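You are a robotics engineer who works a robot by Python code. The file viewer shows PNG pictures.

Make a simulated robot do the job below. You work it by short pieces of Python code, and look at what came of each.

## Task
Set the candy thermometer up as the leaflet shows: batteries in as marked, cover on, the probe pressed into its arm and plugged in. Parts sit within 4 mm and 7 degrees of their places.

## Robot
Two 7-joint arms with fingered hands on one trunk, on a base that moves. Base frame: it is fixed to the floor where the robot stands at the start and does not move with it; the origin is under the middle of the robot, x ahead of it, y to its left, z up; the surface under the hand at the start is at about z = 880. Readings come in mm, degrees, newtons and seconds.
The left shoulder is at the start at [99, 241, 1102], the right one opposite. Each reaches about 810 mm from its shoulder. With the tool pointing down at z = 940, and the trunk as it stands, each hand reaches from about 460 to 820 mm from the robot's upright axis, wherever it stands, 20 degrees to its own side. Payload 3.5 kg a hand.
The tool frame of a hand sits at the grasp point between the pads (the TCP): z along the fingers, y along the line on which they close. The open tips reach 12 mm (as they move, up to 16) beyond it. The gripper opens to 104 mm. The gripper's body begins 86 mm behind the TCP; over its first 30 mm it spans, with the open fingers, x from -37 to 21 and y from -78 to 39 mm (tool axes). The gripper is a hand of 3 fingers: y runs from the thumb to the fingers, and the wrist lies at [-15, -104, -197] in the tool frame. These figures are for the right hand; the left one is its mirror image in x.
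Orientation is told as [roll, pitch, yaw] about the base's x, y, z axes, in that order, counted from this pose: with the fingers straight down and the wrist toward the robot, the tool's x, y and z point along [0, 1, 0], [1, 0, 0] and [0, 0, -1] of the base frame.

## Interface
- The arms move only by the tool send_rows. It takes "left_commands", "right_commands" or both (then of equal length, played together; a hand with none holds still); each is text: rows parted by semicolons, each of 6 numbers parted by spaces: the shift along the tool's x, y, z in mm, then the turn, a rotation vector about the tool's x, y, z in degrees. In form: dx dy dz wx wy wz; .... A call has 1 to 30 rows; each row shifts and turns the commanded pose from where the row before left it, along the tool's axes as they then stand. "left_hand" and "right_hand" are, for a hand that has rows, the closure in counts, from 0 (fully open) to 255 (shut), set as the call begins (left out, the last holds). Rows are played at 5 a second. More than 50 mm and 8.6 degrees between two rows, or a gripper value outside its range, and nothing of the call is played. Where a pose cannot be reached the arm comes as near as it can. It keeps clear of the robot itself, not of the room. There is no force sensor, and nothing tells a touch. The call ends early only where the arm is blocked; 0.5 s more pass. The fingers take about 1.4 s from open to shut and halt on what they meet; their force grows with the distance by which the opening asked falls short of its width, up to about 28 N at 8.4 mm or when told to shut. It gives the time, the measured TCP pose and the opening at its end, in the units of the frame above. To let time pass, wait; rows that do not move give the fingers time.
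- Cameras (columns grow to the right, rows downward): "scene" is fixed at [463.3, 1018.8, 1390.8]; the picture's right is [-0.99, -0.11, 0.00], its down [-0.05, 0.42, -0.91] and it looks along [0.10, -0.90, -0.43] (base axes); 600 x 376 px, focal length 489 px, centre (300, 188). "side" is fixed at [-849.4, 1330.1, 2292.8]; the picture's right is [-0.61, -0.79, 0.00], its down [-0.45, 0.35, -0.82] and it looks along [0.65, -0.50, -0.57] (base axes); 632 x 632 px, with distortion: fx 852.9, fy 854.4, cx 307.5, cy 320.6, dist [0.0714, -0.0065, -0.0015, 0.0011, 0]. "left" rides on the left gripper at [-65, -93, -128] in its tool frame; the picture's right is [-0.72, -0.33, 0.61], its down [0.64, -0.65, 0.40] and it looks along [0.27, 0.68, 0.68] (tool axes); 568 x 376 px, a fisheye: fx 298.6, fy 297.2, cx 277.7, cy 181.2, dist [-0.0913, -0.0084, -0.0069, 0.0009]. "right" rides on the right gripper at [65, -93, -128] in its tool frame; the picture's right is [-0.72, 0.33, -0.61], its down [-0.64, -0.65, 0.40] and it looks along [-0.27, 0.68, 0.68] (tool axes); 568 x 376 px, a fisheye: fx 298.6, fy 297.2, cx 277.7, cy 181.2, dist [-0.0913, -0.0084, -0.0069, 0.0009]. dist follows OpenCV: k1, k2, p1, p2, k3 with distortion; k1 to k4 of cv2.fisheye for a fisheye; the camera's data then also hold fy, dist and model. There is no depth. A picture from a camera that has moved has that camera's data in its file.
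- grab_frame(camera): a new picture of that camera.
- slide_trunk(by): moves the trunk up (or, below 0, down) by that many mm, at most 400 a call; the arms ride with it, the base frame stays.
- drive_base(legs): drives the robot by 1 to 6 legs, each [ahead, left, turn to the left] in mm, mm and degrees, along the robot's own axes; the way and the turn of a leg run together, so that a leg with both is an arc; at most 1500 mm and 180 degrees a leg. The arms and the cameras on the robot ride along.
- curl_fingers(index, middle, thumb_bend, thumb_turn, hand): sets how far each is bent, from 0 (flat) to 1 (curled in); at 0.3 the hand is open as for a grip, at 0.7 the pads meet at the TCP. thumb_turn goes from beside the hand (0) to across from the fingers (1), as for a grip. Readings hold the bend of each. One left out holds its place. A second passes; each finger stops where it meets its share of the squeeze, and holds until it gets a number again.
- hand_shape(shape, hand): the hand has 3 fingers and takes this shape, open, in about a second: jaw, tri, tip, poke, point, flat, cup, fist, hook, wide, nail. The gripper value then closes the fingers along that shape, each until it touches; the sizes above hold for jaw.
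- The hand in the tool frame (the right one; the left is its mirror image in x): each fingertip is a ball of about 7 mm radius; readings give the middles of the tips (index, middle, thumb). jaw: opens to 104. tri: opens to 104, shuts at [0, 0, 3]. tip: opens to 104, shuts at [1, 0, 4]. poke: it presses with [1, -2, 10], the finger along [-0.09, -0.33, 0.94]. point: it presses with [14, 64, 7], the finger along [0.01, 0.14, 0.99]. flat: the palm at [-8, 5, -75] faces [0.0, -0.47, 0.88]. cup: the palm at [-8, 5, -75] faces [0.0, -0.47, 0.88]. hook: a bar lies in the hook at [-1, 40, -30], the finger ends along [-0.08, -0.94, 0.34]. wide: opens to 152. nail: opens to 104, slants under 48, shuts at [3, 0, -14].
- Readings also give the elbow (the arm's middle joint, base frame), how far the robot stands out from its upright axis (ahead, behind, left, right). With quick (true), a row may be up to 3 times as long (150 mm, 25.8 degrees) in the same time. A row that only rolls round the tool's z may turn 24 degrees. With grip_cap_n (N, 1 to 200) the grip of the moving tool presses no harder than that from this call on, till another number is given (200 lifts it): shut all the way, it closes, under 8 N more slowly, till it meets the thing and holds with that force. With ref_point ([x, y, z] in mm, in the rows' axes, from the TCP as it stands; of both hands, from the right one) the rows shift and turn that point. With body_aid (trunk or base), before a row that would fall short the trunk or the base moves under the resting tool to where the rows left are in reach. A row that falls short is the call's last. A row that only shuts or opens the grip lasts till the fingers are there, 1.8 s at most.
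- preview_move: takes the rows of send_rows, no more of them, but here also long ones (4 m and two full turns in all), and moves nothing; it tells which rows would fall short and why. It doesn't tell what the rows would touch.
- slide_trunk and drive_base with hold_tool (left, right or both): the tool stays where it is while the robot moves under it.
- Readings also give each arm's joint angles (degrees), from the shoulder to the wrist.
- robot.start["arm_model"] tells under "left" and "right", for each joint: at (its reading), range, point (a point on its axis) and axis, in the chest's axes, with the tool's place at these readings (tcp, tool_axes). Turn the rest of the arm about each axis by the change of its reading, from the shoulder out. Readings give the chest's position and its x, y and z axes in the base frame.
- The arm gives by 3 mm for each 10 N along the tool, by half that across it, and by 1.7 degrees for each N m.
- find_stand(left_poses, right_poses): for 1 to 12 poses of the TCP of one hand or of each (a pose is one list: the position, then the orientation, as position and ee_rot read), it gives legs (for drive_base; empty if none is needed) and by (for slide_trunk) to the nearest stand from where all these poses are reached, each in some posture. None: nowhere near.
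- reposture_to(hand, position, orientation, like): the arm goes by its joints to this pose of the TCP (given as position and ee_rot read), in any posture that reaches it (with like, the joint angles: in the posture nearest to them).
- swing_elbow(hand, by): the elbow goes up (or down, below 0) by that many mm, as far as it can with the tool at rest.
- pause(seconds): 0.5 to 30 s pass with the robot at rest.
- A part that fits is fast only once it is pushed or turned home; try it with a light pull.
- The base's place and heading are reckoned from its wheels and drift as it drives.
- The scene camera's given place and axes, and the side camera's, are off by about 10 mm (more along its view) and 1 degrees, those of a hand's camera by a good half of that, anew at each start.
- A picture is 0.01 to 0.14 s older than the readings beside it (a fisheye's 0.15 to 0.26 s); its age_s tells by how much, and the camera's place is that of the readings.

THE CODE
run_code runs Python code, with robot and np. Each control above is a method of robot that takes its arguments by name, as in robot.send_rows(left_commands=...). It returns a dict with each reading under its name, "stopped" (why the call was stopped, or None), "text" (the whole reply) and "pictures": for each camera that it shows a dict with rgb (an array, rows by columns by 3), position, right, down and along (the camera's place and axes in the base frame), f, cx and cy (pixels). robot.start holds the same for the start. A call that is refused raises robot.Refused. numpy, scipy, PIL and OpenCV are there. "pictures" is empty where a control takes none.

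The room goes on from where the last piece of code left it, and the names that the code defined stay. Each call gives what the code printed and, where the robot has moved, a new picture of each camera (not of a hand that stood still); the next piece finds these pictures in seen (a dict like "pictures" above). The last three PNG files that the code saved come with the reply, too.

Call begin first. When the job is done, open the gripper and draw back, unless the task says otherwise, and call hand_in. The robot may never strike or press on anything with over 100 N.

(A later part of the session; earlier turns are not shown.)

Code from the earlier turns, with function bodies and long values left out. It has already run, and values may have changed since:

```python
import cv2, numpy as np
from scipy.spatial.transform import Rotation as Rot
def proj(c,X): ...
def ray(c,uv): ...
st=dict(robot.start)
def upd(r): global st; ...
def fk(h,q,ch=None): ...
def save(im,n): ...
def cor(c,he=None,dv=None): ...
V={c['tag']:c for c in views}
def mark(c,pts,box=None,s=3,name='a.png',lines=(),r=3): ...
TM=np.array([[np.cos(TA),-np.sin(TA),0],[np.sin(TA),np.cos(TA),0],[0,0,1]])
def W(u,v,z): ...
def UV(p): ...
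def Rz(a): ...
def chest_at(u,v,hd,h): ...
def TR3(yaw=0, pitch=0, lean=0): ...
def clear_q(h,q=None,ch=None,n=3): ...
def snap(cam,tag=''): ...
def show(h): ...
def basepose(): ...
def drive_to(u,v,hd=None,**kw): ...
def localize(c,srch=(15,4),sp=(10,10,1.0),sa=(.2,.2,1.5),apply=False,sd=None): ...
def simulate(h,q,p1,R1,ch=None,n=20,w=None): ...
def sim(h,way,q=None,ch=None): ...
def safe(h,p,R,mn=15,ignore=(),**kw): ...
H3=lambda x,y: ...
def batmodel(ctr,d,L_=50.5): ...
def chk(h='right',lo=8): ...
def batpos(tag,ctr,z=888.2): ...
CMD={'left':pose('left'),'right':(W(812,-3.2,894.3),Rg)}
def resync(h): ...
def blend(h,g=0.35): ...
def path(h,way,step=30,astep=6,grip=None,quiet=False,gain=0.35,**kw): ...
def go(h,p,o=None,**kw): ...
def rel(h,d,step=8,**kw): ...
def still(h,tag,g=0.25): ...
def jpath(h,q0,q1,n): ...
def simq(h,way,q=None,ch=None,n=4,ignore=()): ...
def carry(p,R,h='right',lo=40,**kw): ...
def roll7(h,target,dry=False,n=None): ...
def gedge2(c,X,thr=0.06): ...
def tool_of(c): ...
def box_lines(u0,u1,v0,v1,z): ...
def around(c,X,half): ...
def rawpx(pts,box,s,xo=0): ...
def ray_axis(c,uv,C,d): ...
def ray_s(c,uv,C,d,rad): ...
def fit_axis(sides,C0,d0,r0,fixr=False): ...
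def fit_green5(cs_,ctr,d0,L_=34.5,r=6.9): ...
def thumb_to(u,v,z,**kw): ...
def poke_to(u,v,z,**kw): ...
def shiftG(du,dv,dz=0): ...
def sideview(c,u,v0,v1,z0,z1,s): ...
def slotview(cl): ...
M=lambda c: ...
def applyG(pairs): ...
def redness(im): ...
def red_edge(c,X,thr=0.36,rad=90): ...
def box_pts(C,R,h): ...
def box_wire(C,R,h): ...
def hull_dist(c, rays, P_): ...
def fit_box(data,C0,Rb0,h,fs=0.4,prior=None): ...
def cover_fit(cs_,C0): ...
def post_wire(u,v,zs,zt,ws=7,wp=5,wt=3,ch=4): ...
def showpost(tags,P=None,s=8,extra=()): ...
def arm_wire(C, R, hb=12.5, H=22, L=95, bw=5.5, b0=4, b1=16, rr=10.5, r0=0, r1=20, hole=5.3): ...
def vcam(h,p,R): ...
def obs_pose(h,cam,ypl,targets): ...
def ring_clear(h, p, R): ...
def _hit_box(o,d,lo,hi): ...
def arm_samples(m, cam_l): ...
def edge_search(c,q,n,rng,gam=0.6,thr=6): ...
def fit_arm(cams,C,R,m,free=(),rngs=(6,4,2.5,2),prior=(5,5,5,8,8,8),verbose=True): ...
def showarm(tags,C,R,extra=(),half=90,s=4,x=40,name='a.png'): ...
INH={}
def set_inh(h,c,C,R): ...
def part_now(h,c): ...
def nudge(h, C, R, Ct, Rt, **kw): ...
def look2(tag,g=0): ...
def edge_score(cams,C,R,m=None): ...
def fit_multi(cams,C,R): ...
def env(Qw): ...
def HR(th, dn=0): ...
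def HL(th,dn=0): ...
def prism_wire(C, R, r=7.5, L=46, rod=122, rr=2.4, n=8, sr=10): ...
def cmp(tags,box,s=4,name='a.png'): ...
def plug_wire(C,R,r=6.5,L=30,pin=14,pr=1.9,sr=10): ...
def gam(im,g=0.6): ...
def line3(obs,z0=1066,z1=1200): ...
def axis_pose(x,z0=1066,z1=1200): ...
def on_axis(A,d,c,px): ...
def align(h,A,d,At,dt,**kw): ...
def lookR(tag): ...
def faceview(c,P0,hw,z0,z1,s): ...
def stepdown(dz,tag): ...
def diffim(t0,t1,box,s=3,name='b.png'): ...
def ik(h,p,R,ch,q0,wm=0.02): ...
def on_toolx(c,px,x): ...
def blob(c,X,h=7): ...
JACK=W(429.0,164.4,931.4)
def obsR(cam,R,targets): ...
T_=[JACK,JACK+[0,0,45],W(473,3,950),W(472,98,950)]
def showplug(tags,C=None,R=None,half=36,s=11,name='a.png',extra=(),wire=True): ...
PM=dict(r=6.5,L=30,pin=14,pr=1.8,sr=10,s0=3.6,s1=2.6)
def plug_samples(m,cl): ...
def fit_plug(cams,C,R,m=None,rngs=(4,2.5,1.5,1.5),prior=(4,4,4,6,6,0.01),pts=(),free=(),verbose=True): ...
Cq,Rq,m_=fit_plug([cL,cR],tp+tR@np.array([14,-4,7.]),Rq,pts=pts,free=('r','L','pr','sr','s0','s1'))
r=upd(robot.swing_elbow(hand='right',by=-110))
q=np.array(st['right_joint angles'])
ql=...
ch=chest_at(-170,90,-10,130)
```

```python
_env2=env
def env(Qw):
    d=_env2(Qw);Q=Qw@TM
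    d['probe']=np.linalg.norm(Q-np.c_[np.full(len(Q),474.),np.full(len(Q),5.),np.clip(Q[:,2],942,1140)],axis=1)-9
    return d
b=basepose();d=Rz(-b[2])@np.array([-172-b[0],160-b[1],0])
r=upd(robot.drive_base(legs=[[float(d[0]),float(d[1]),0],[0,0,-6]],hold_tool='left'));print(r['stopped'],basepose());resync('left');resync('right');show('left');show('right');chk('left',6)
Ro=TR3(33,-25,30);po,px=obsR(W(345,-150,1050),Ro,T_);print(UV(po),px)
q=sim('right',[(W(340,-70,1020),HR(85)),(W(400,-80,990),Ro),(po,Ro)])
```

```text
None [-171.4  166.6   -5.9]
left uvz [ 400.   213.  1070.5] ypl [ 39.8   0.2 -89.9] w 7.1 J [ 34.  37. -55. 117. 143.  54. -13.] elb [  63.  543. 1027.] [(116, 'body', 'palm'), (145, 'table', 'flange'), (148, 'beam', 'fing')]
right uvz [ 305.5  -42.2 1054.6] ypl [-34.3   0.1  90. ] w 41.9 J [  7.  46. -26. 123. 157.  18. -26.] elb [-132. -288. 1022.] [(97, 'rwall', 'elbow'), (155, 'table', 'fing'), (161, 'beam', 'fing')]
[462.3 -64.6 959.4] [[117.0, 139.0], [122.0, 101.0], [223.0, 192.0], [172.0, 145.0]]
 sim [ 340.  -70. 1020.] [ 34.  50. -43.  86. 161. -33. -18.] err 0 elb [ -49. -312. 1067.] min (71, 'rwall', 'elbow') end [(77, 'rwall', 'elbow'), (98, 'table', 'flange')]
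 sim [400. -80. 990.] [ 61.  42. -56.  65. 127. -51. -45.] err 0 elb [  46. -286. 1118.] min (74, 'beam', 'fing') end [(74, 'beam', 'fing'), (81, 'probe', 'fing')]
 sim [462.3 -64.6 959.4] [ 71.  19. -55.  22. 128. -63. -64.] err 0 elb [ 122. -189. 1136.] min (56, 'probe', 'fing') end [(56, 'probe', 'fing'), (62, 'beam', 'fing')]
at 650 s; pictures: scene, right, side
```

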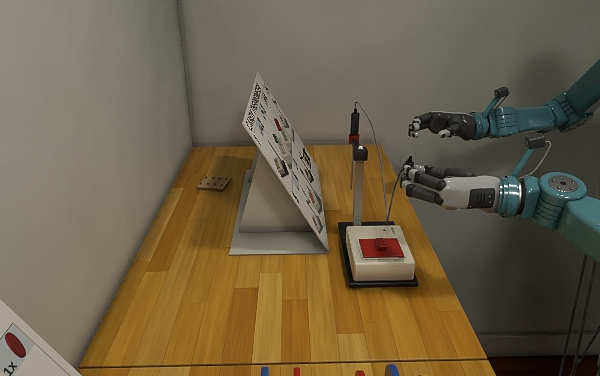

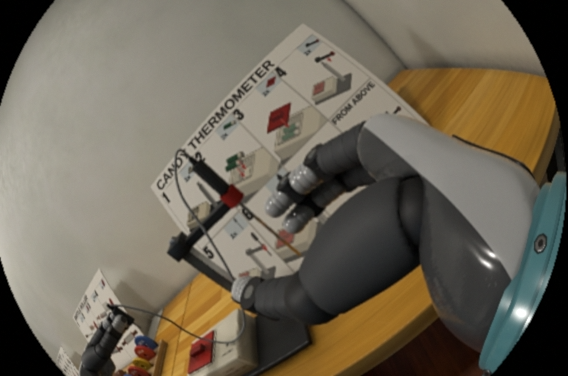

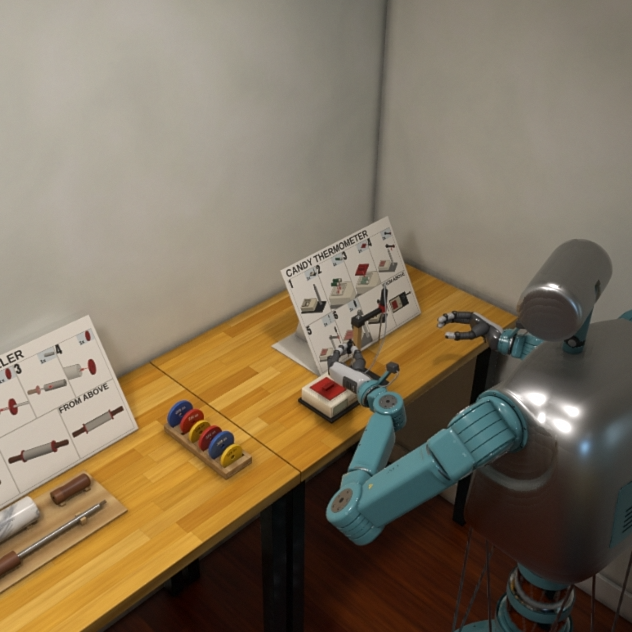

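```python
safe('right',W(340,-70,1020),HR(85),step=20,quiet=True);safe('right',W(400,-70,990),Ro,step=20,quiet=True);safe('right',W(440,-60,975),Ro,step=15)
ch=chest_at(-165,85,-6,133);q=np.array(st['right_joint angles']);cl=clear_q('right',q,ch,3);print('after the drive',cl,UV(fk('right',q,ch)[0]).round())
if cl[0][0]>35:
    r=drive_to(-165,85,hold_tool='left');print(r['stopped']);resync('left');resync('right');show('left');show('right');chk('left',6)
    sim('left',[(W(405,190,1040),HL(-20)),(W(410,175,1010),HL(8)),(W(422,165,950),HL(8))]);sim('right',[(po,Ro)])
```

```text
joints differ from the prediction by 17.987833217897105
right uvz [440.1 -58.8 976.9] ypl [ 32.9 -25.2  30.3] w 41.9 J [ 61.  27. -42.  47. 114. -60. -48.] elb [  86. -227. 1106.] [(49, 'beam', 'fing'), (51, 'probe', 'fing'), (99, 'table', 'fing')]
after the drive [(83, 'rwall', 'elbow'), (86, 'table', 'fing'), (94, 'leaf', 'fing')] [ 450. -138.  965.]
base [-165.8   86.1   -6.2] [691.0, 240.0, 539.0, 435.0]
None
left uvz [ 400.5  214.1 1070. ] ypl [ 39.7   0.2 -89.9] w 7.2 J [ 28.  52. -48. 121. 143.  46.  -4.] elb [  33.  526. 1062.] [(117, 'body', 'palm'), (144, 'table', 'flange'), (148, 'beam', 'fing')]
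right uvz [ 445.8 -141.6  975.1] ypl [ 32.8 -25.2  30.2] w 41.9 J [ 61.  27. -42.  48. 114. -59. -48.] elb [  91. -307. 1103.] [(81, 'rwall', 'elbow'), (98, 'table', 'fing'), (103, 'leaf', 'fing')]
 sim [ 405.  190. 1040.] [ 28.  23. -53. 110. 124.  81. -14.] err 0 elb [ 50. 401. 983.] min (91, 'body', 'fing') end [(91, 'body', 'fing'), (112, 'beam', 'fing')]
 sim [ 410.  175. 1010.] [ 34.  -1. -52.  79. 110. 102.  -8.] err 0 elb [ 71. 274. 985.] min (64, 'body', 'fing') end [(64, 'body', 'fing'), (80, 'post', 'fing')]
 sim [422. 165. 950.] [ 35.  -5. -52.  61. 110.  99.   6.] err 0 elb [ 71. 249. 990.] min (8, 'body', 'fing') end [(8, 'body', 'fing'), (24, 'table', 'flange')]
 sim [462.3 -64.6 959.4] [ 62.  19. -45.  46. 110. -52. -47.] err 0 elb [ 109. -267. 1096.] min (56, 'probe', 'fing') end [(56, 'probe', 'fing'), (62, 'beam', 'fing')]
at 657 s; pictures: scene, right, side
```

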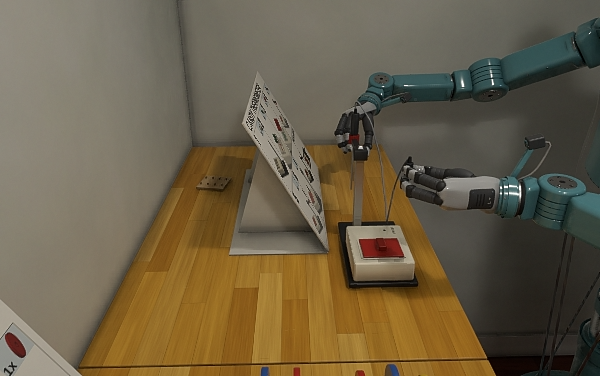

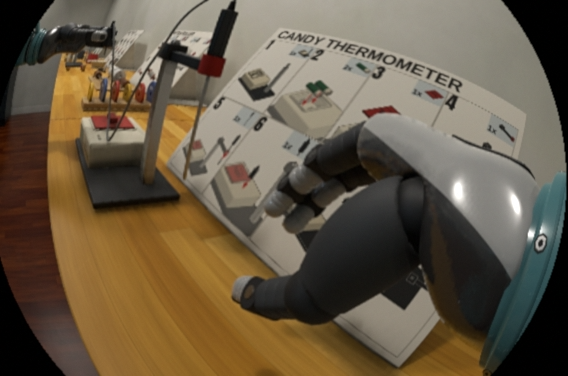

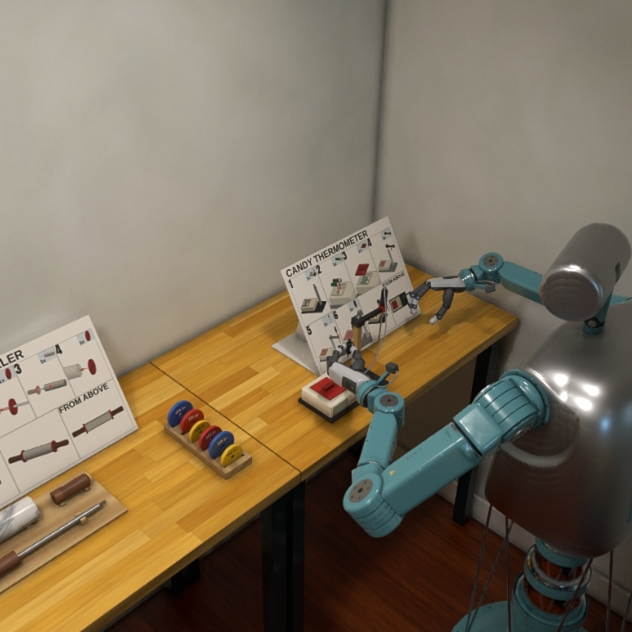

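```python
safe('right',po,Ro,step=15)
carry(W(405,195,1050),HL(-20),h='left',lo=6,step=10,astep=4)
carry(W(420,166,1010),HL(8),h='left',lo=6,step=10,astep=4)
def look3(tag,srch=(5,2.5)):
    c=still('left',tag,0);d=snap('right',tag+'R')
    localize(c,srch=srch,sp=(3,3,1),sa=(.2,.2,.5));localize(d,srch=srch,sp=(3,3,1),sa=(.2,.2,.5));return c,d
c,d=look3('u2',(10,3))
Cq,Rq=part_now('left',c);print(UV(Cq))
jk=[[JACK+2.3*np.array([np.cos(t),np.sin(t),0]) for t in np.linspace(0,6.29,13)]]
mark(cor(c),[],None,2,'a.png',lines=plug_wire(Cq,Rq)+jk)
cc=cor(d);save(gam(mark(cc,[],(60,40,200,180),8,None,lines=plug_wire(Cq,Rq)+jk)),'b.png')
```

```text
right uvz [461.3 -65.  962.1] ypl [ 32.8 -25.2  30.2] w 41.9 J [ 62.  19. -44.  46. 109. -53. -46.] elb [ 107. -264. 1094.] [(55, 'probe', 'fing'), (60, 'beam', 'fing'), (82, 'leaf', 'fing')]
left uvz [ 405.9  195.8 1051.2] ypl [ 70.   -0.  -89.8] w 9.1 J [ 28.  24. -52. 112. 126.  82. -16.] elb [ 50. 407. 984.] [(100, 'body', 'fing'), (114, 'beam', 'fing'), (117, 'post', 'fing')]
left uvz [ 419.9  165.2 1009.8] ypl [ 98.    0.  -90.2] w 9.1 J [ 36.  -2. -53.  75. 112. 102.  -6.] elb [ 78. 263. 995.] [(63, 'body', 'fing'), (68, 'post', 'fing'), (75, 'beam', 'fing')]
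loc n 9 med 0.08 duvz [1.44 1.56 1.67] rot [-0.01 -0.06  0.11]
loc n 31 med 0.10 duvz [1.12 5.25 1.22] rot [-0.11 -0.12  0.19]
[427.2 167.6 998.6]
at 664 s; pictures: scene, right, left, side, a.png, b.png
```

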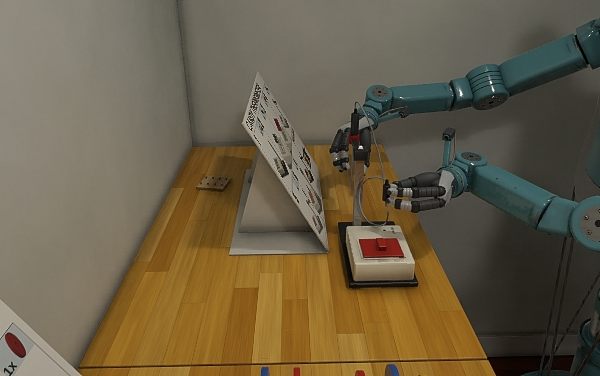

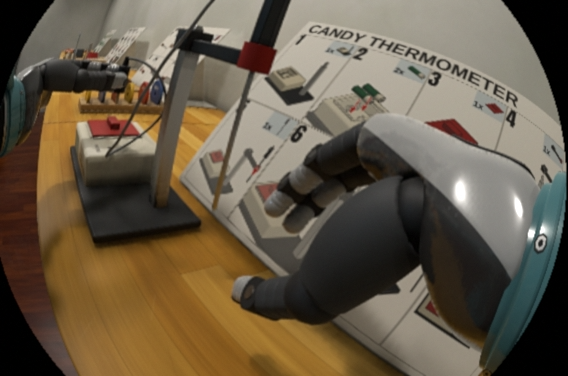

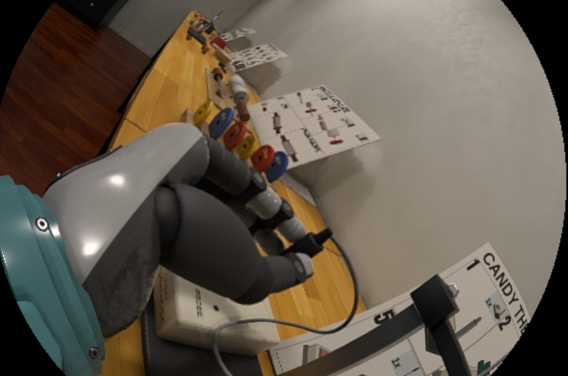

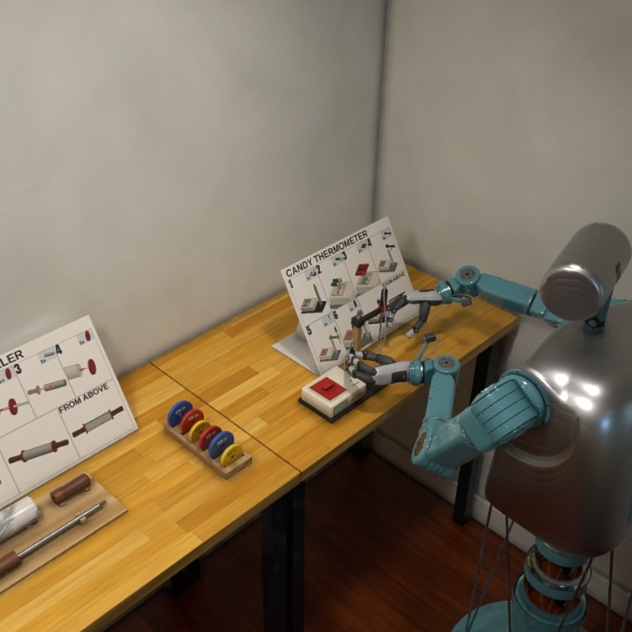

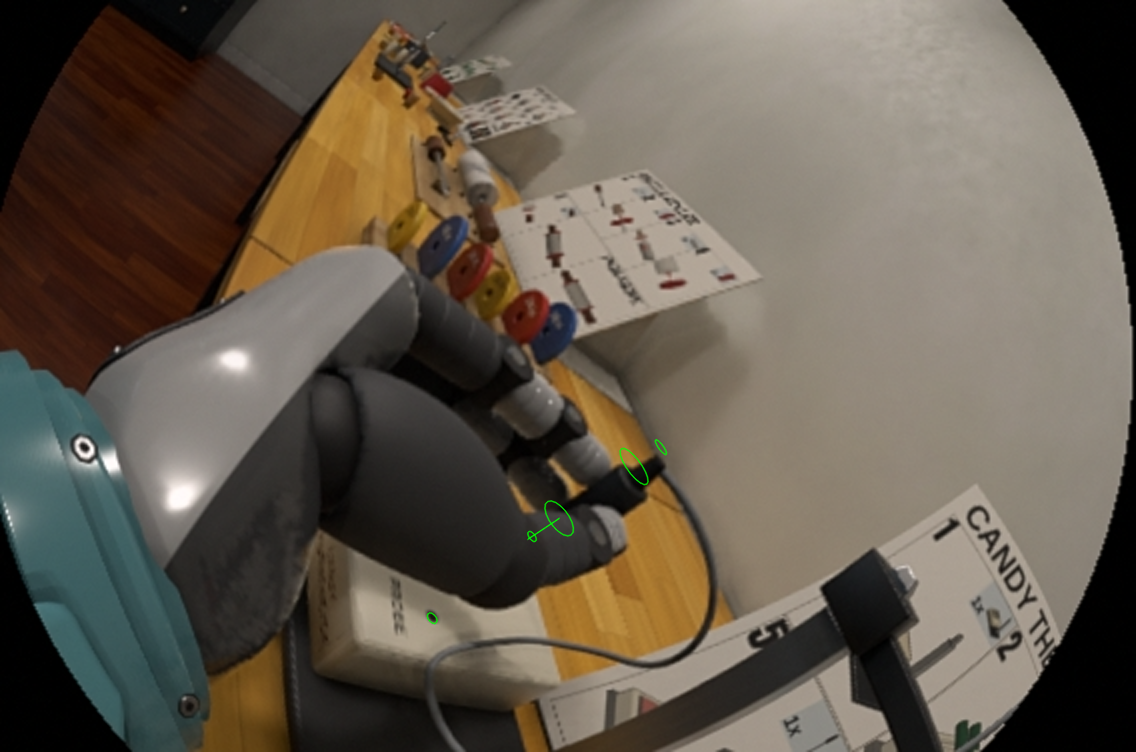

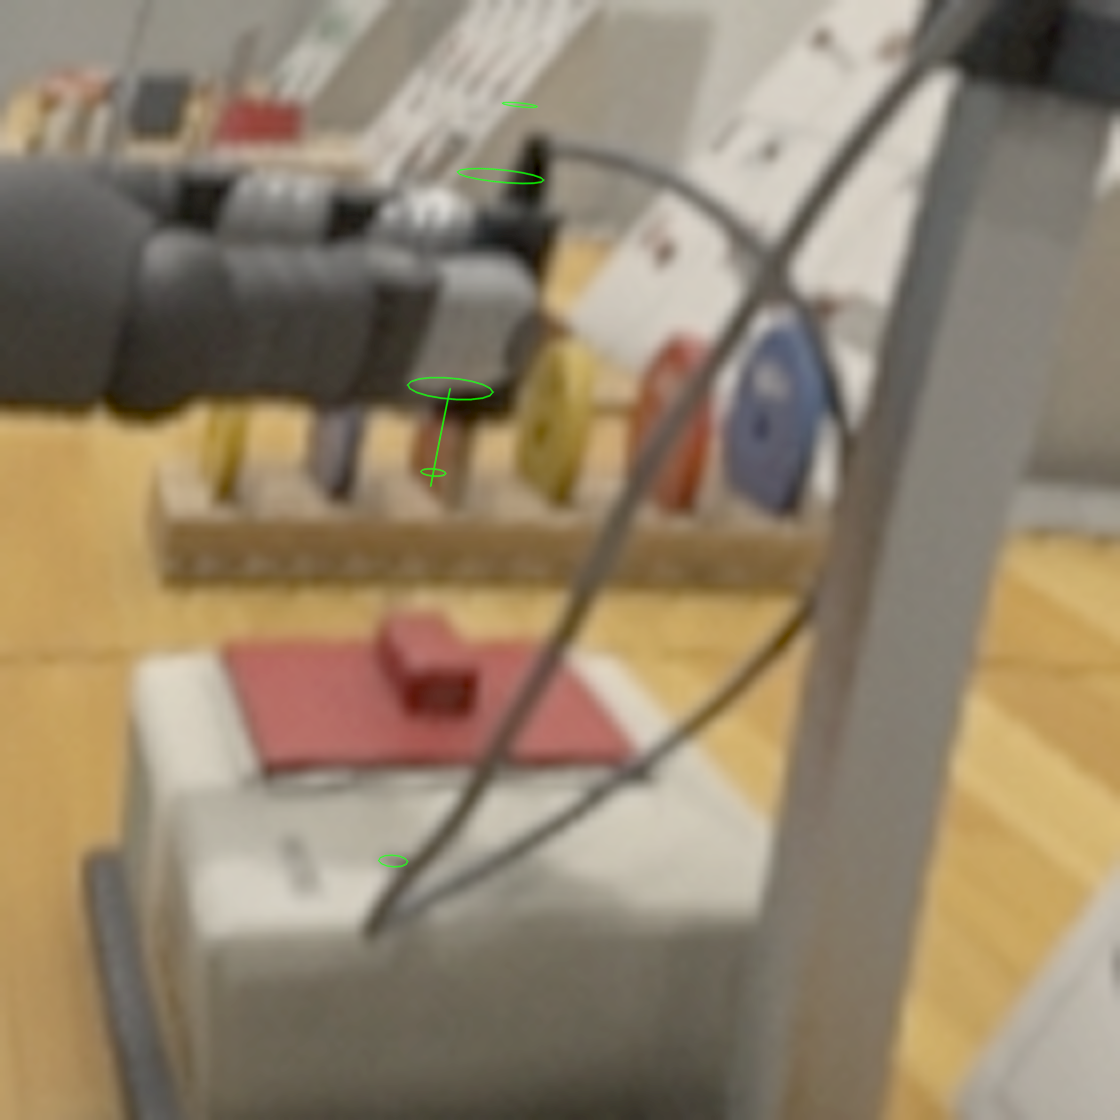

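```python
for t in('m3','m6','g9','g11','o14','u0','u1','u2'):
    c=V[t];tp,tR=tool_of(c);cc=cor(c);print(t,(tR.T@(cc['position']-tp)).round(2),(tR.T@cc['along']).round(3),(tR.T@cc['right']).round(3))
cmp(['u1','u2'],(255,195,345,285),7,'b.png')
```

```text
m3 [ -66.9  -91.7 -138.1] [0.3 0.7 0.7] [-0.7 -0.3  0.6]
m6 [ -66.6  -93.  -137.1] [0.3 0.7 0.7] [-0.7 -0.3  0.6]
g9 [ -67.5  -90.7 -138.7] [0.3 0.7 0.7] [-0.7 -0.3  0.6]
g11 [ -66.2  -90.5 -136.9] [0.3 0.7 0.7] [-0.7 -0.3  0.6]
o14 [ -66.2  -90.6 -138.1] [0.3 0.7 0.7] [-0.7 -0.3  0.6]
u0 [ -68.   -88.6 -136.6] [0.3 0.7 0.7] [-0.7 -0.3  0.6]
u1 [ -69.   -90.  -137.2] [0.3 0.7 0.7] [-0.7 -0.3  0.6]
u2 [ -66.3  -91.8 -135.7] [0.3 0.7 0.7] [-0.7 -0.3  0.6]
at 664 s; pictures: b.png
```

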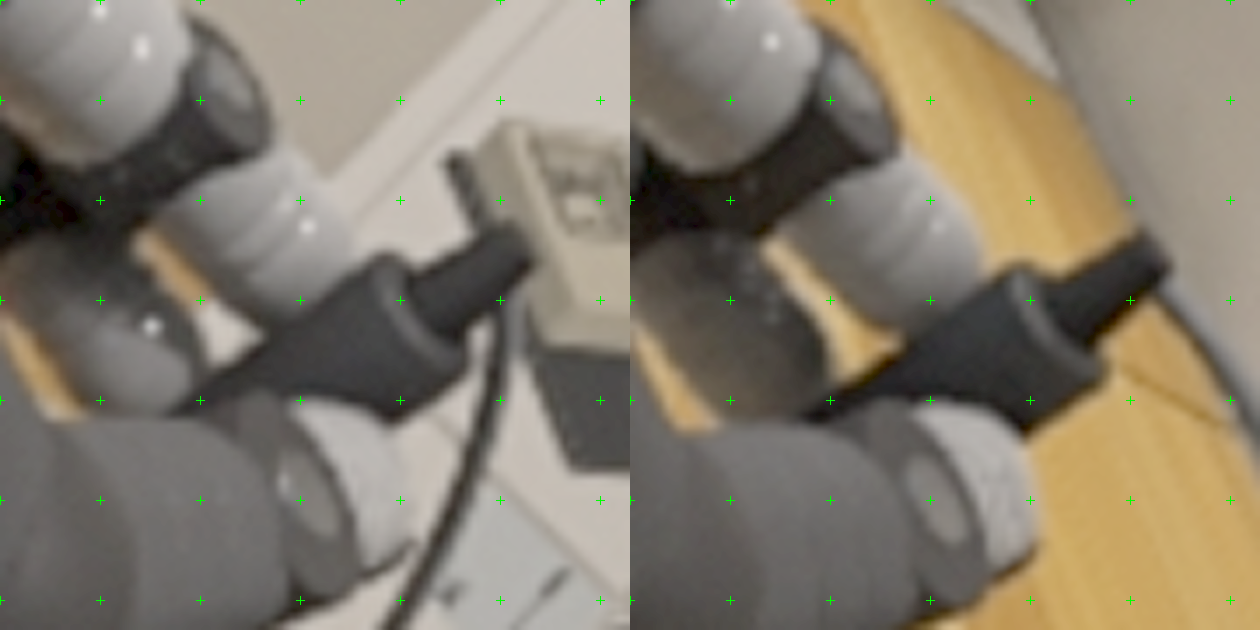

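```python
def set_inc(c,C,R):
    cc=cor(c);Rc=np.c_[cc['right'],cc['down'],cc['along']];INH['cam']=(Rc.T@(C-cc['position']),Rc.T@R)
def part_c(c):
    cc=cor(c);Rc=np.c_[cc['right'],cc['down'],cc['along']];return cc['position']+Rc@INH['cam'][0],Rc@INH['cam'][1]
C1_,R1_=part_now('left',V['u1']);set_inc(V['u1'],C1_,R1_)
c,d=V['u2'],V['u2R'];Cq,Rq=part_c(c);print(UV(Cq),UV(Rq[:,2]))
Cq,Rq,_=fit_plug([cor(c)],Cq,Rq,rngs=(2.5,1.5,1.5),prior=(1,1,1,2,2,0.01))
set_inc(c,Cq,Rq)
up=np.array([0,0,1.])
align('left',Cq-Rq[:,2]*14,Rq[:,2],JACK+up*12,up,step=6)
c,d=look3('u3');Cq,Rq=part_c(c)
Cq,Rq,_=fit_plug([cor(c)],Cq,Rq,rngs=(2.5,1.5,1.5),prior=(1,1,1,2,2,0.01))
def show3(c,d,Cq,Rq):
    cc=cor(d);bx=around(cc,JACK+up*18,30);print(bx)
    save(np.hstack([gam(mark(cc,[],bx,13,None,lines=l_)) for l_ in((),plug_wire(Cq,Rq)+jk)]),'b.png')
    save(gam(mark(cor(c),[],(200,200,380,376),6,None,lines=plug_wire(Cq,Rq)+jk)),'a.png');return bx
bx=show3(c,d,Cq,Rq)
```

```text
[428.9 165.7 995.5] [-0.  -0.1  1. ]
plug base [428.32 163.63 995.83] tip [428.46 164.3  981.85] tilt u -0.6 v -2.7 n [28] inl 0.97 {}
left uvz [420.6 166.2 971.1] ypl [ 97.9   2.7 -89.3] w 6.7 J [ 37.  -2. -56.  69. 117. 102.   3.] elb [ 81. 265. 994.] [(26, 'body', 'fing'), (48, 'table', 'flange'), (68, 'post', 'fing')]
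loc n 8 med 0.06 duvz [0.69 1.69 1.96] rot [-0.03 -0.07  0.09]
too few 0
plug base [428.4  164.76 958.79] tip [428.79 165.21 944.8 ] tilt u -1.6 v -1.8 n [28] inl 1.0 {}
(79, 99, 139, 159)
at 666 s; pictures: scene, left, side, b.png, a.png
```

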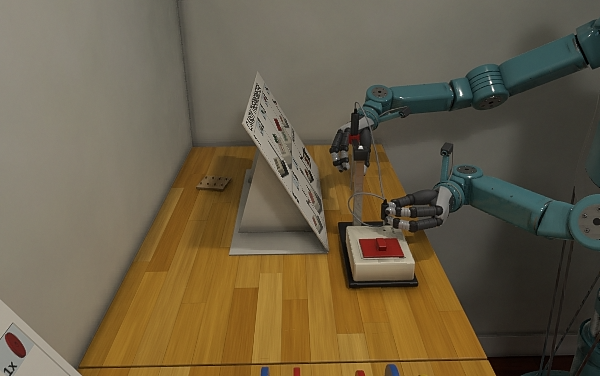

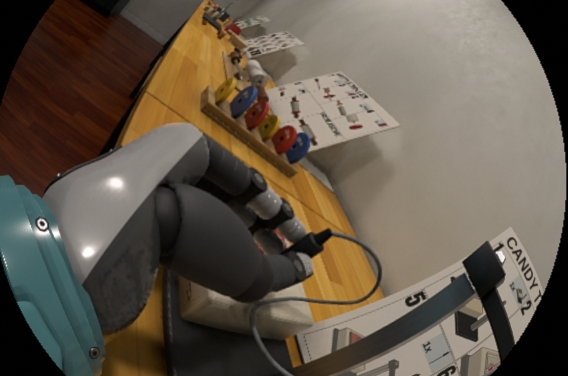

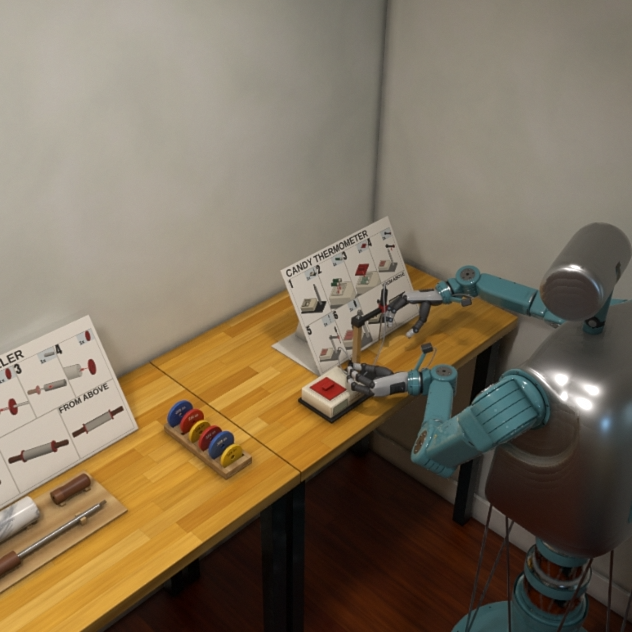

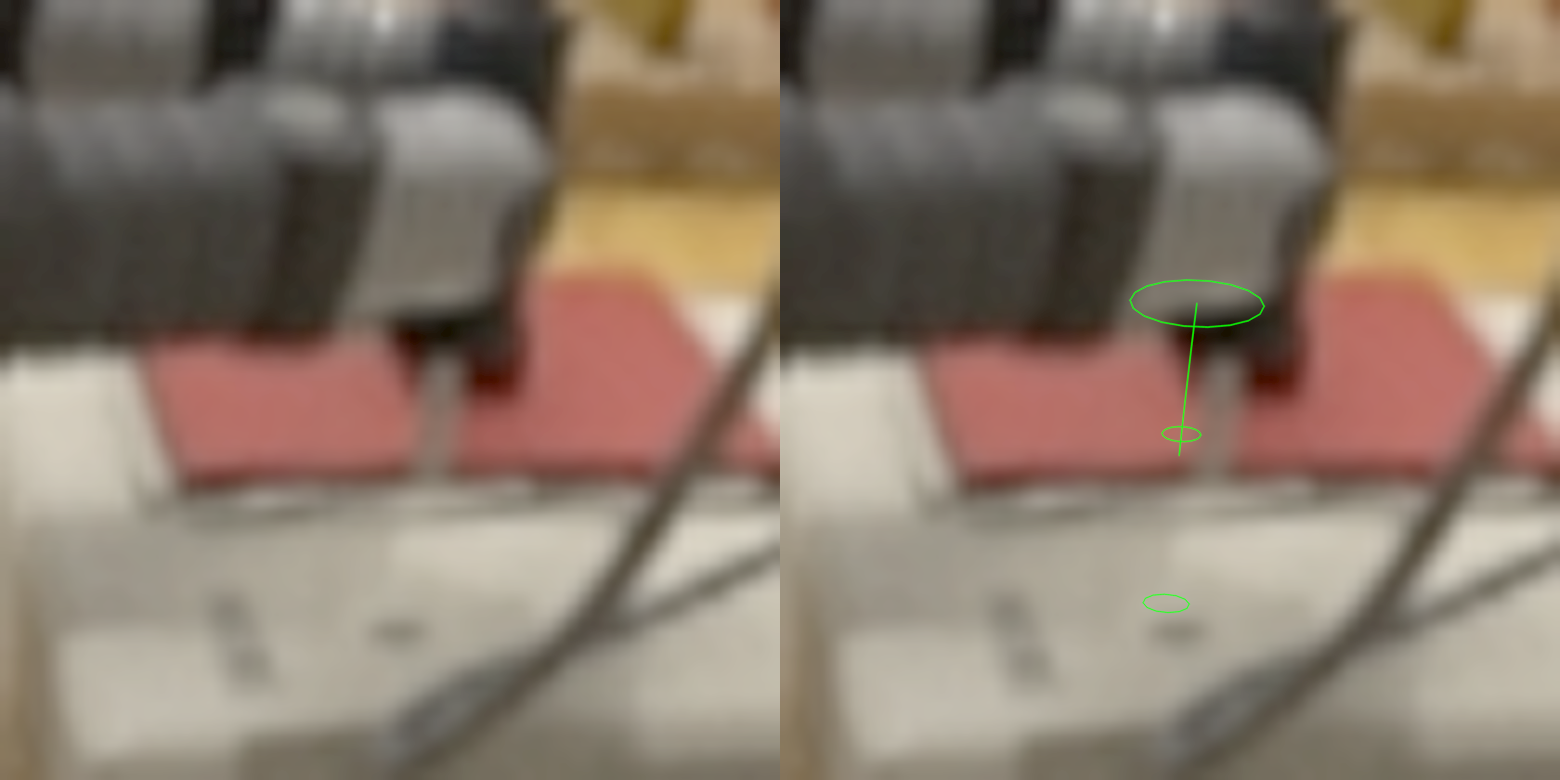

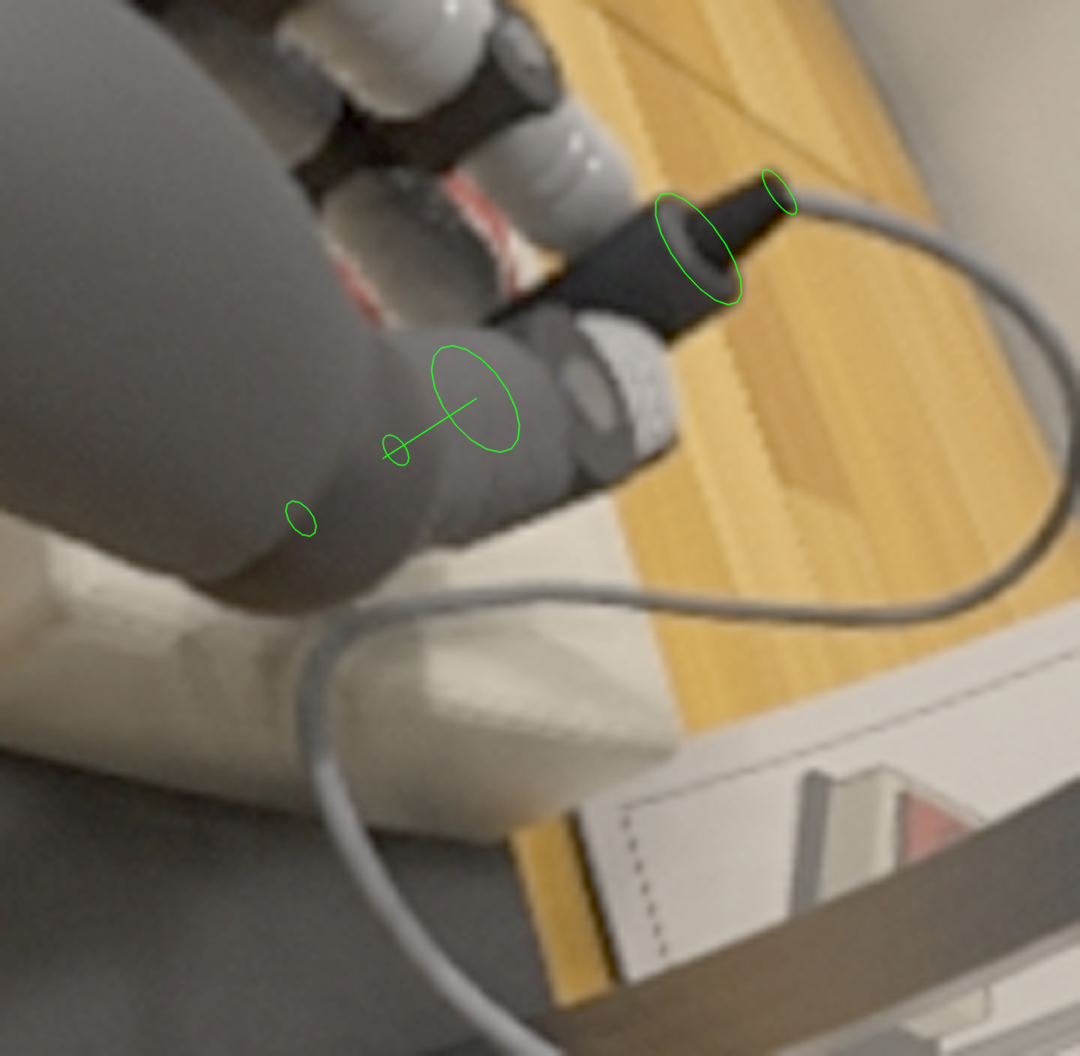

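```python
d=V['u3R'];localize(d,srch=(10,3),sp=(5,5,1),sa=(.2,.2,.5));cR=cor(d);cL=cor(V['u3'])
print('jack px',proj(cR,JACK),'seen',rawpx([(398,632)],(79,99,139,159),13)[0])
def pin_jack(c,X,bx_px):
    # turn the camera a little so that the jack falls on its seen place
    c=dict(c);r0=X-c['position'];r0/=np.linalg.norm(r0);r1=ray(c,bx_px);r1=r1/np.linalg.norm(r1);D=Rot.from_rotvec(np.cross(r1,r0)).as_matrix()
    for k in('right','down','along'):c[k]=D@c[k]
    return c
jpx=rawpx([(398,632)],(79,99,139,159),13)[0];cR=pin_jack(cR,JACK,jpx)
pp=rawpx([(443,360),(437,420),(432,470)],(79,99,139,159),13)
C2,R2,_=fit_plug([cL,cR],Cq+TM@np.array([1.5,1,0]),Rq,rngs=(2,1.5,1.5),prior=(3,3,3,4,4,0.01))
for p_ in pp:
    r_=ray(cR,p_);o=cR['position'];t=(164.4-UV(o)[1])/UV(r_)[1];print('pin on the plane v=164.4',UV(o+t*r_).round(2))
bx=(79,80,149,160)
save(np.hstack([gam(mark(cR,[],bx,11,None,lines=l_)) for l_ in((),plug_wire(C2,R2)+jk)]),'b.png')
save(gam(mark(cL,[],(268,205,340,277),10,None,lines=plug_wire(C2,R2))),'a.png')
Rc=np.c_[cL['right'],cL['down'],cL['along']];tp,tR=tool_of(V['u3']);print('in tool',tR.T@(C2-cL['position'])+[-66.7,-91,-137.4],tR.T@R2[:,2],st['left_fingertips'])
```

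```text
loc n 31 med 0.10 duvz [1.17 5.37 1.28] rot [-0.11 -0.13  0.2 ]
jack px [[108.6 147.2]] seen [109.2 147.2]
plug base [431.52 167.54 957.16] tip [431.57 167.86 943.16] tilt u -0.2 v -1.3 n [28, 47] inl 0.79 {}
pin on the plane v=164.4 [430.1 164.4 956.1]
pin on the plane v=164.4 [430.4 164.4 950.7]
pin on the plane v=164.4 [430.5 164.4 946.2]
in tool [16.5 -1.6  9.1] [-1.  -0.1 -0. ] [[-6.3, 7.7, 4.3], [10.5, 7.4, 2.7], [0.3, -14.8, 2.7]]
at 666 s; pictures: b.png, a.png
```

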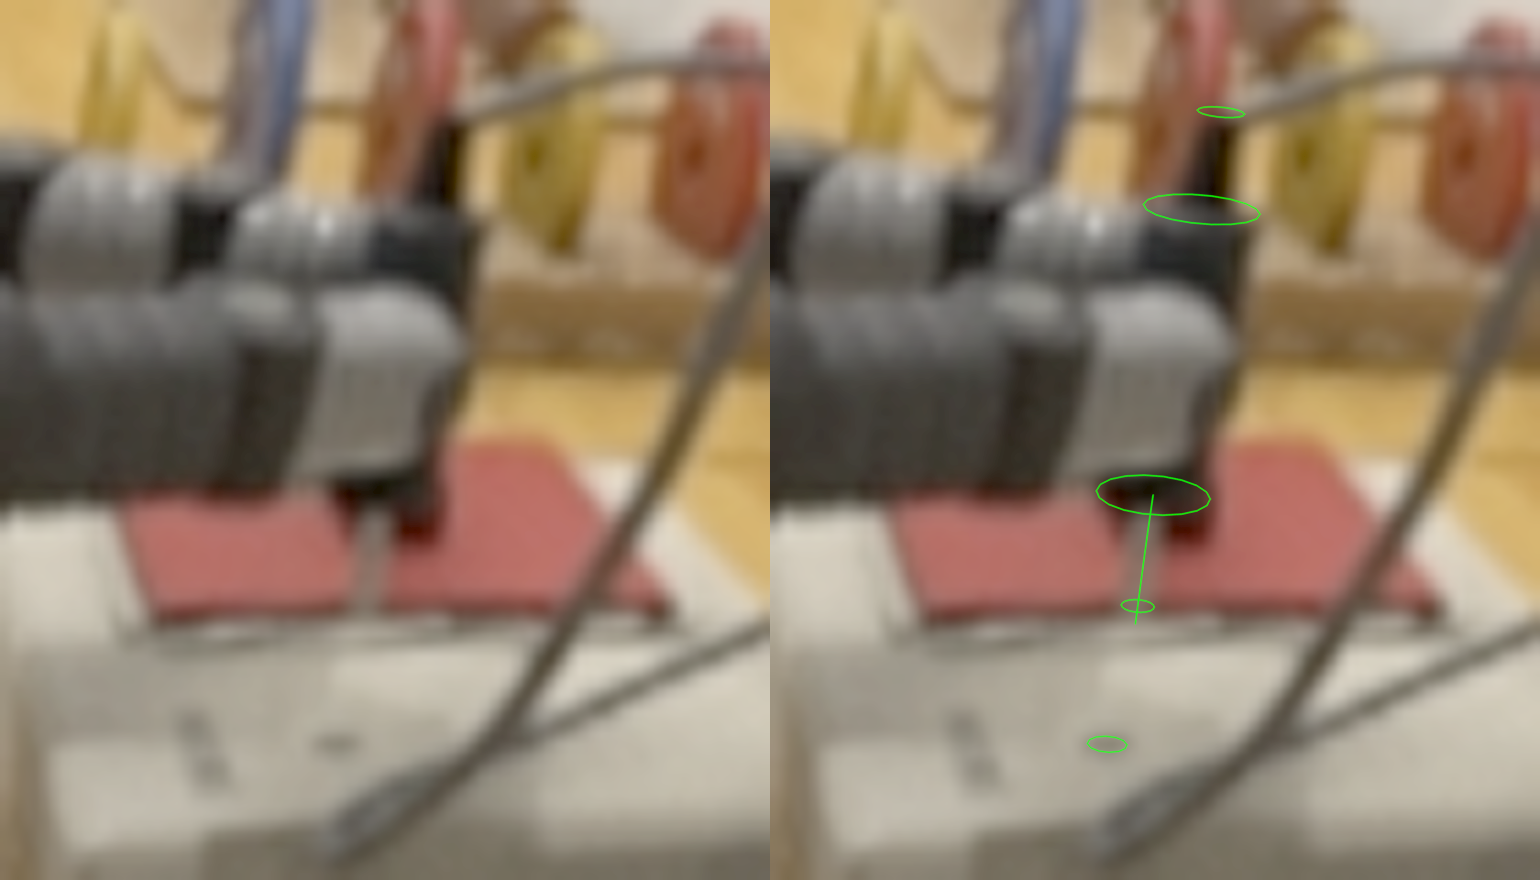

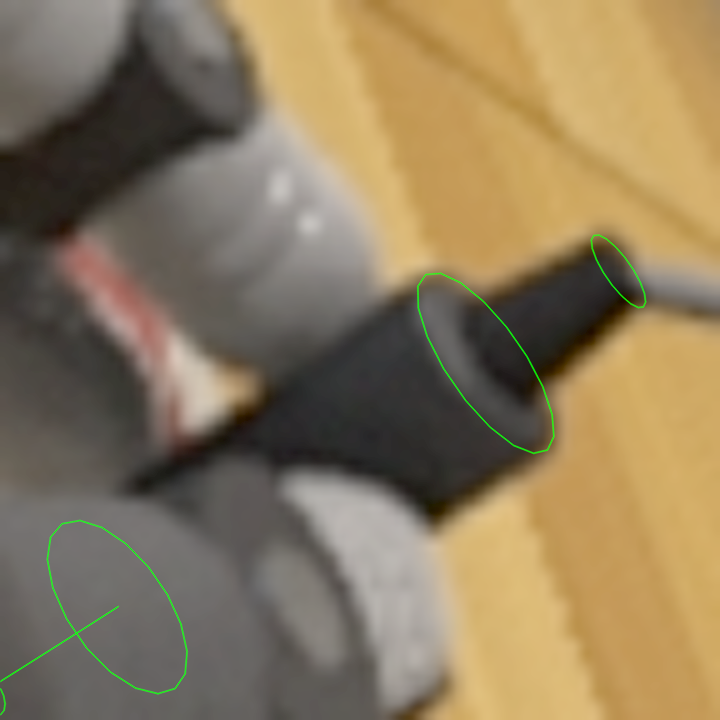

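```python
set_inc(V['u3'],C2+TM@np.array([-0.35,-0.8,0.3]),R2)
rel('left',[-2.2,-2.6,-10],step=5,gain=0)
dvR=V['u3R']['dv'].copy()
def look4(tag):
    c=snap('left',tag);d=snap('right',tag+'R')
    localize(c,srch=(5,2.5),sp=(3,3,1),sa=(.2,.2,.5));localize(d,srch=(10,3),sp=(5,5,1),sa=(.2,.2,.5))
    cL=cor(c);cR=pin_jack(cor(d),JACK,jpx);C,R=part_c(c);print('carried',UV(C-R[:,2]*14).round(2),'cmd',UV(CMD['left'][0]).round(1),'w',st['left_gripper_width'])
    C,R,_=fit_plug([cL,cR],C,R,rngs=(2,1.5,1.5),prior=(1.5,1.5,1.5,3,3,0.01))
    tp,tR=tool_of(c);print('in tool',tR.T@(C-cL['position'])+[-66.7,-91,-137.4],tR.T@R[:,2])
    bx=(89,105,139,160)
    save(np.hstack([gam(mark(cR,[],bx,15,None,lines=l_)) for l_ in((),plug_wire(C,R)+jk)]),'b.png');return C,R
upd(robot.pause(seconds=0.5));C2,R2=look4('u4');cmp(['u3','u4'],(255,195,345,285),7,'a.png')
```

```text
left uvz [418.5 164.  961.1] ypl [ 97.9   2.7 -89.3] w 6.7 J [ 38.  -2. -60.  67. 120. 104.   6.] elb [ 86. 267. 997.] [(17, 'body', 'fing'), (39, 'table', 'flange'), (68, 'post', 'fing')]
loc n 10 med 0.09 duvz [0.99 1.56 0.71] rot [-0.11 -0.04  0.02]
loc n 32 med 0.10 duvz [1.18 5.4  1.13] rot [-0.1  -0.14  0.19]
carried [429.9 164.5 933. ] cmd [418.6 164.6 961.5] w 6.7
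plug base [428.75 163.88 946.96] tip [428.47 163.92 932.97] tilt u 1.1 v -0.2 n [28, 44] inl 0.83 {}
in tool [16.4 -2.5  7.4] [-1.  -0.1  0. ]
at 668 s; pictures: scene, left, side, b.png, a.png
```

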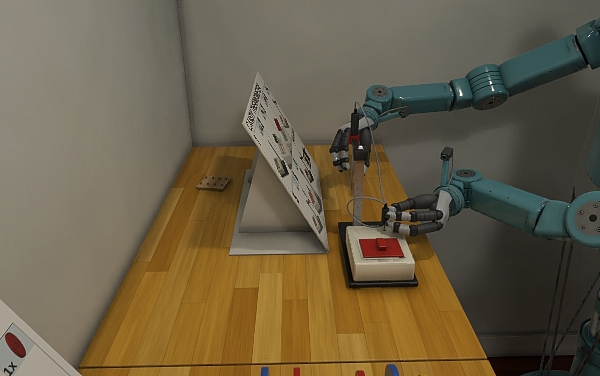

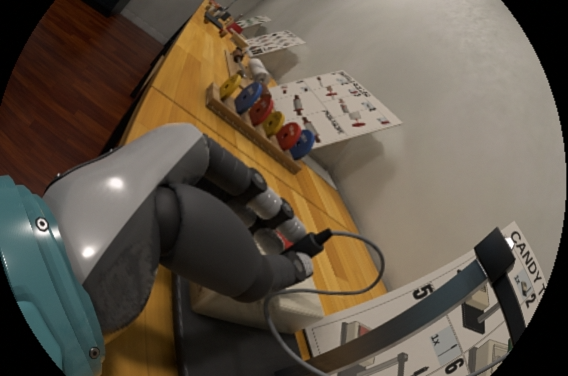

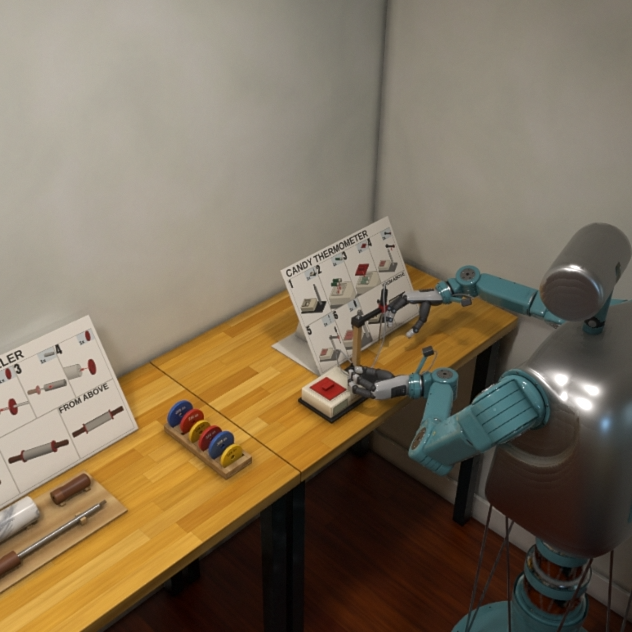

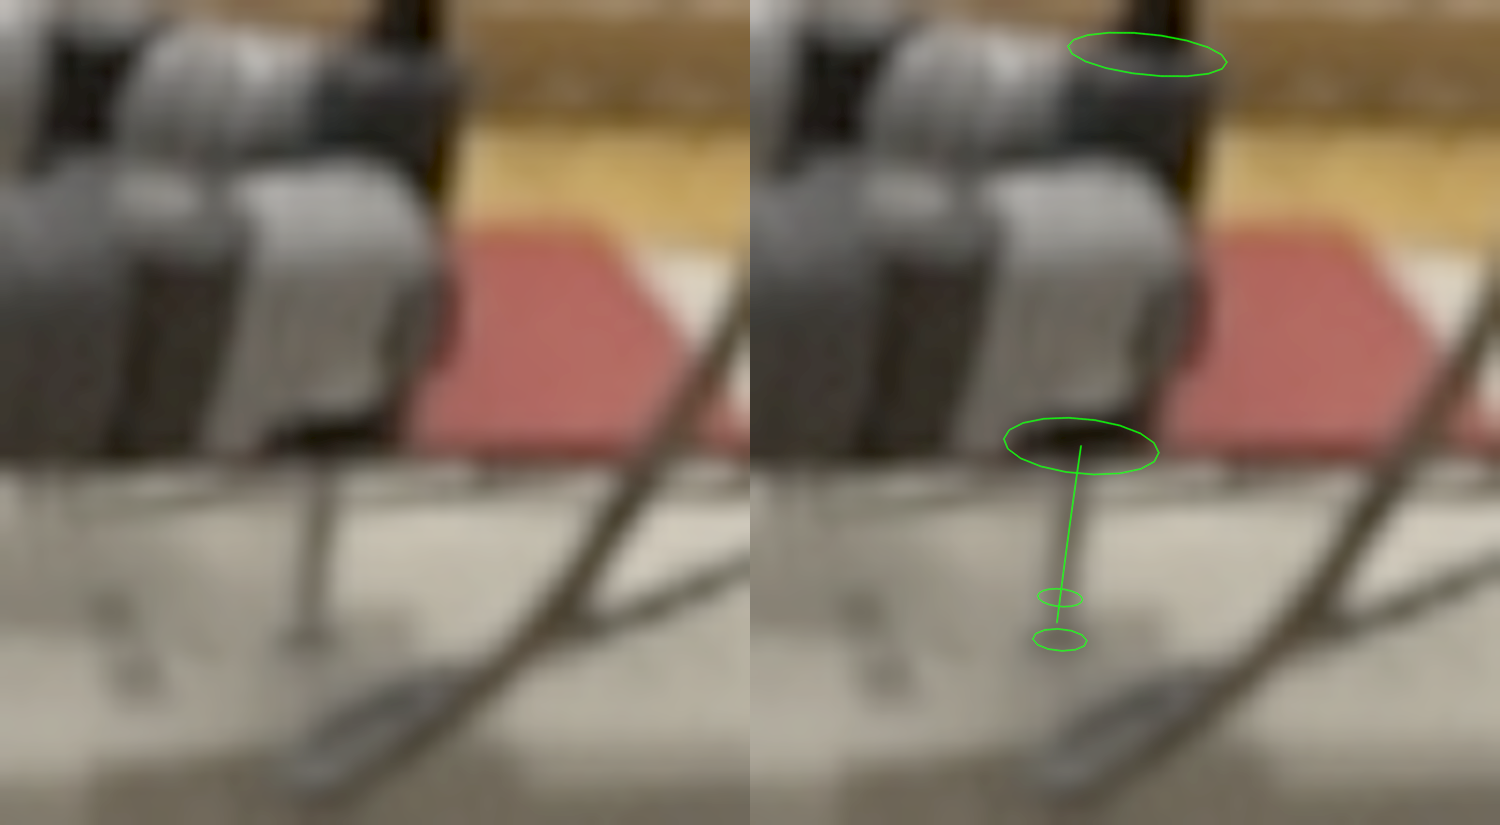

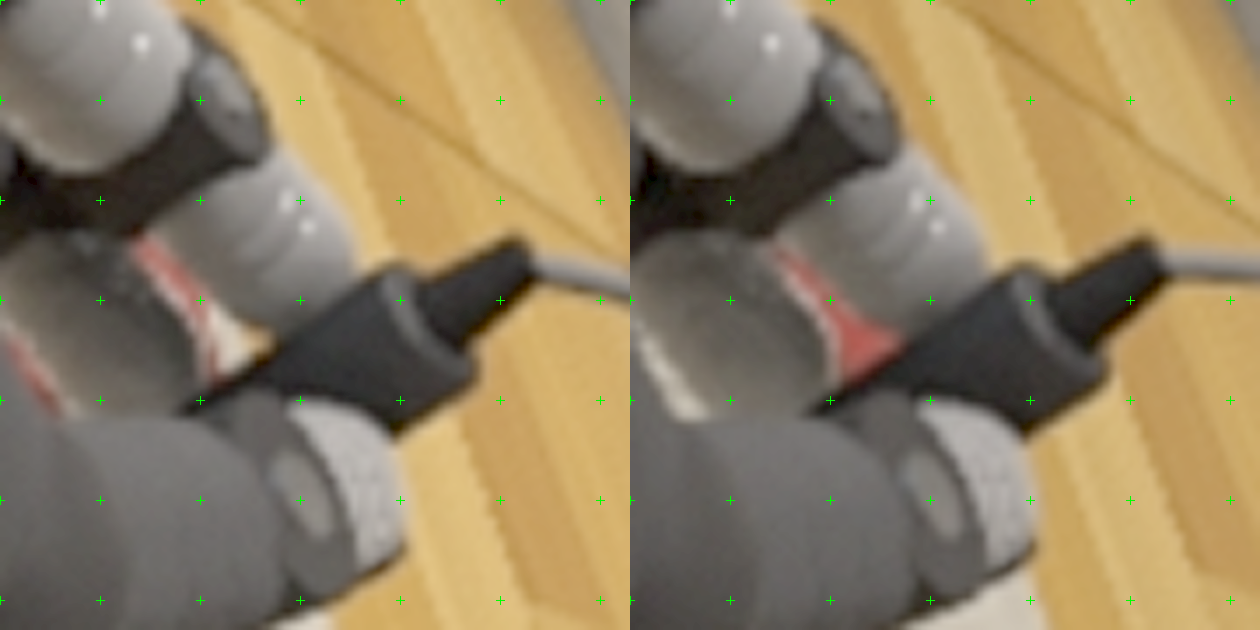

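```python
set_inc(V['u4'],C2,R2)
rel('left',[0.1,0.2,-4.5],step=1.5,gain=0)
upd(robot.pause(seconds=0.5));C2,R2=look4('u5');cmp(['u4','u5'],(255,195,345,285),7,'a.png')
```

```text
left uvz [418.5 164.8 957.9] ypl [ 97.9   2.7 -89.3] w 6.7 J [ 38.  -2. -60.  66. 120. 104.   7.] elb [ 86. 262. 997.] [(14, 'body', 'fing'), (35, 'table', 'flange'), (68, 'post', 'fing')]
loc n 7 med 0.09 duvz [1.73 2.79 1.12] rot [-0.03 -0.04  0.06]
loc n 32 med 0.10 duvz [1.2  5.41 1.25] rot [-0.09 -0.14  0.19]
carried [428.  163.7 928.8] cmd [418.7 164.8 957. ] w 0.7
plug base [430.57 164.74 942.39] tip [430.77 165.   928.39] tilt u -0.8 v -1.1 n [3, 31] inl 0.62 {}
in tool [16.9 -1.8  9.8] [-1.  -0.1 -0. ]
at 669 s; pictures: scene, left, side, b.png, a.png
```

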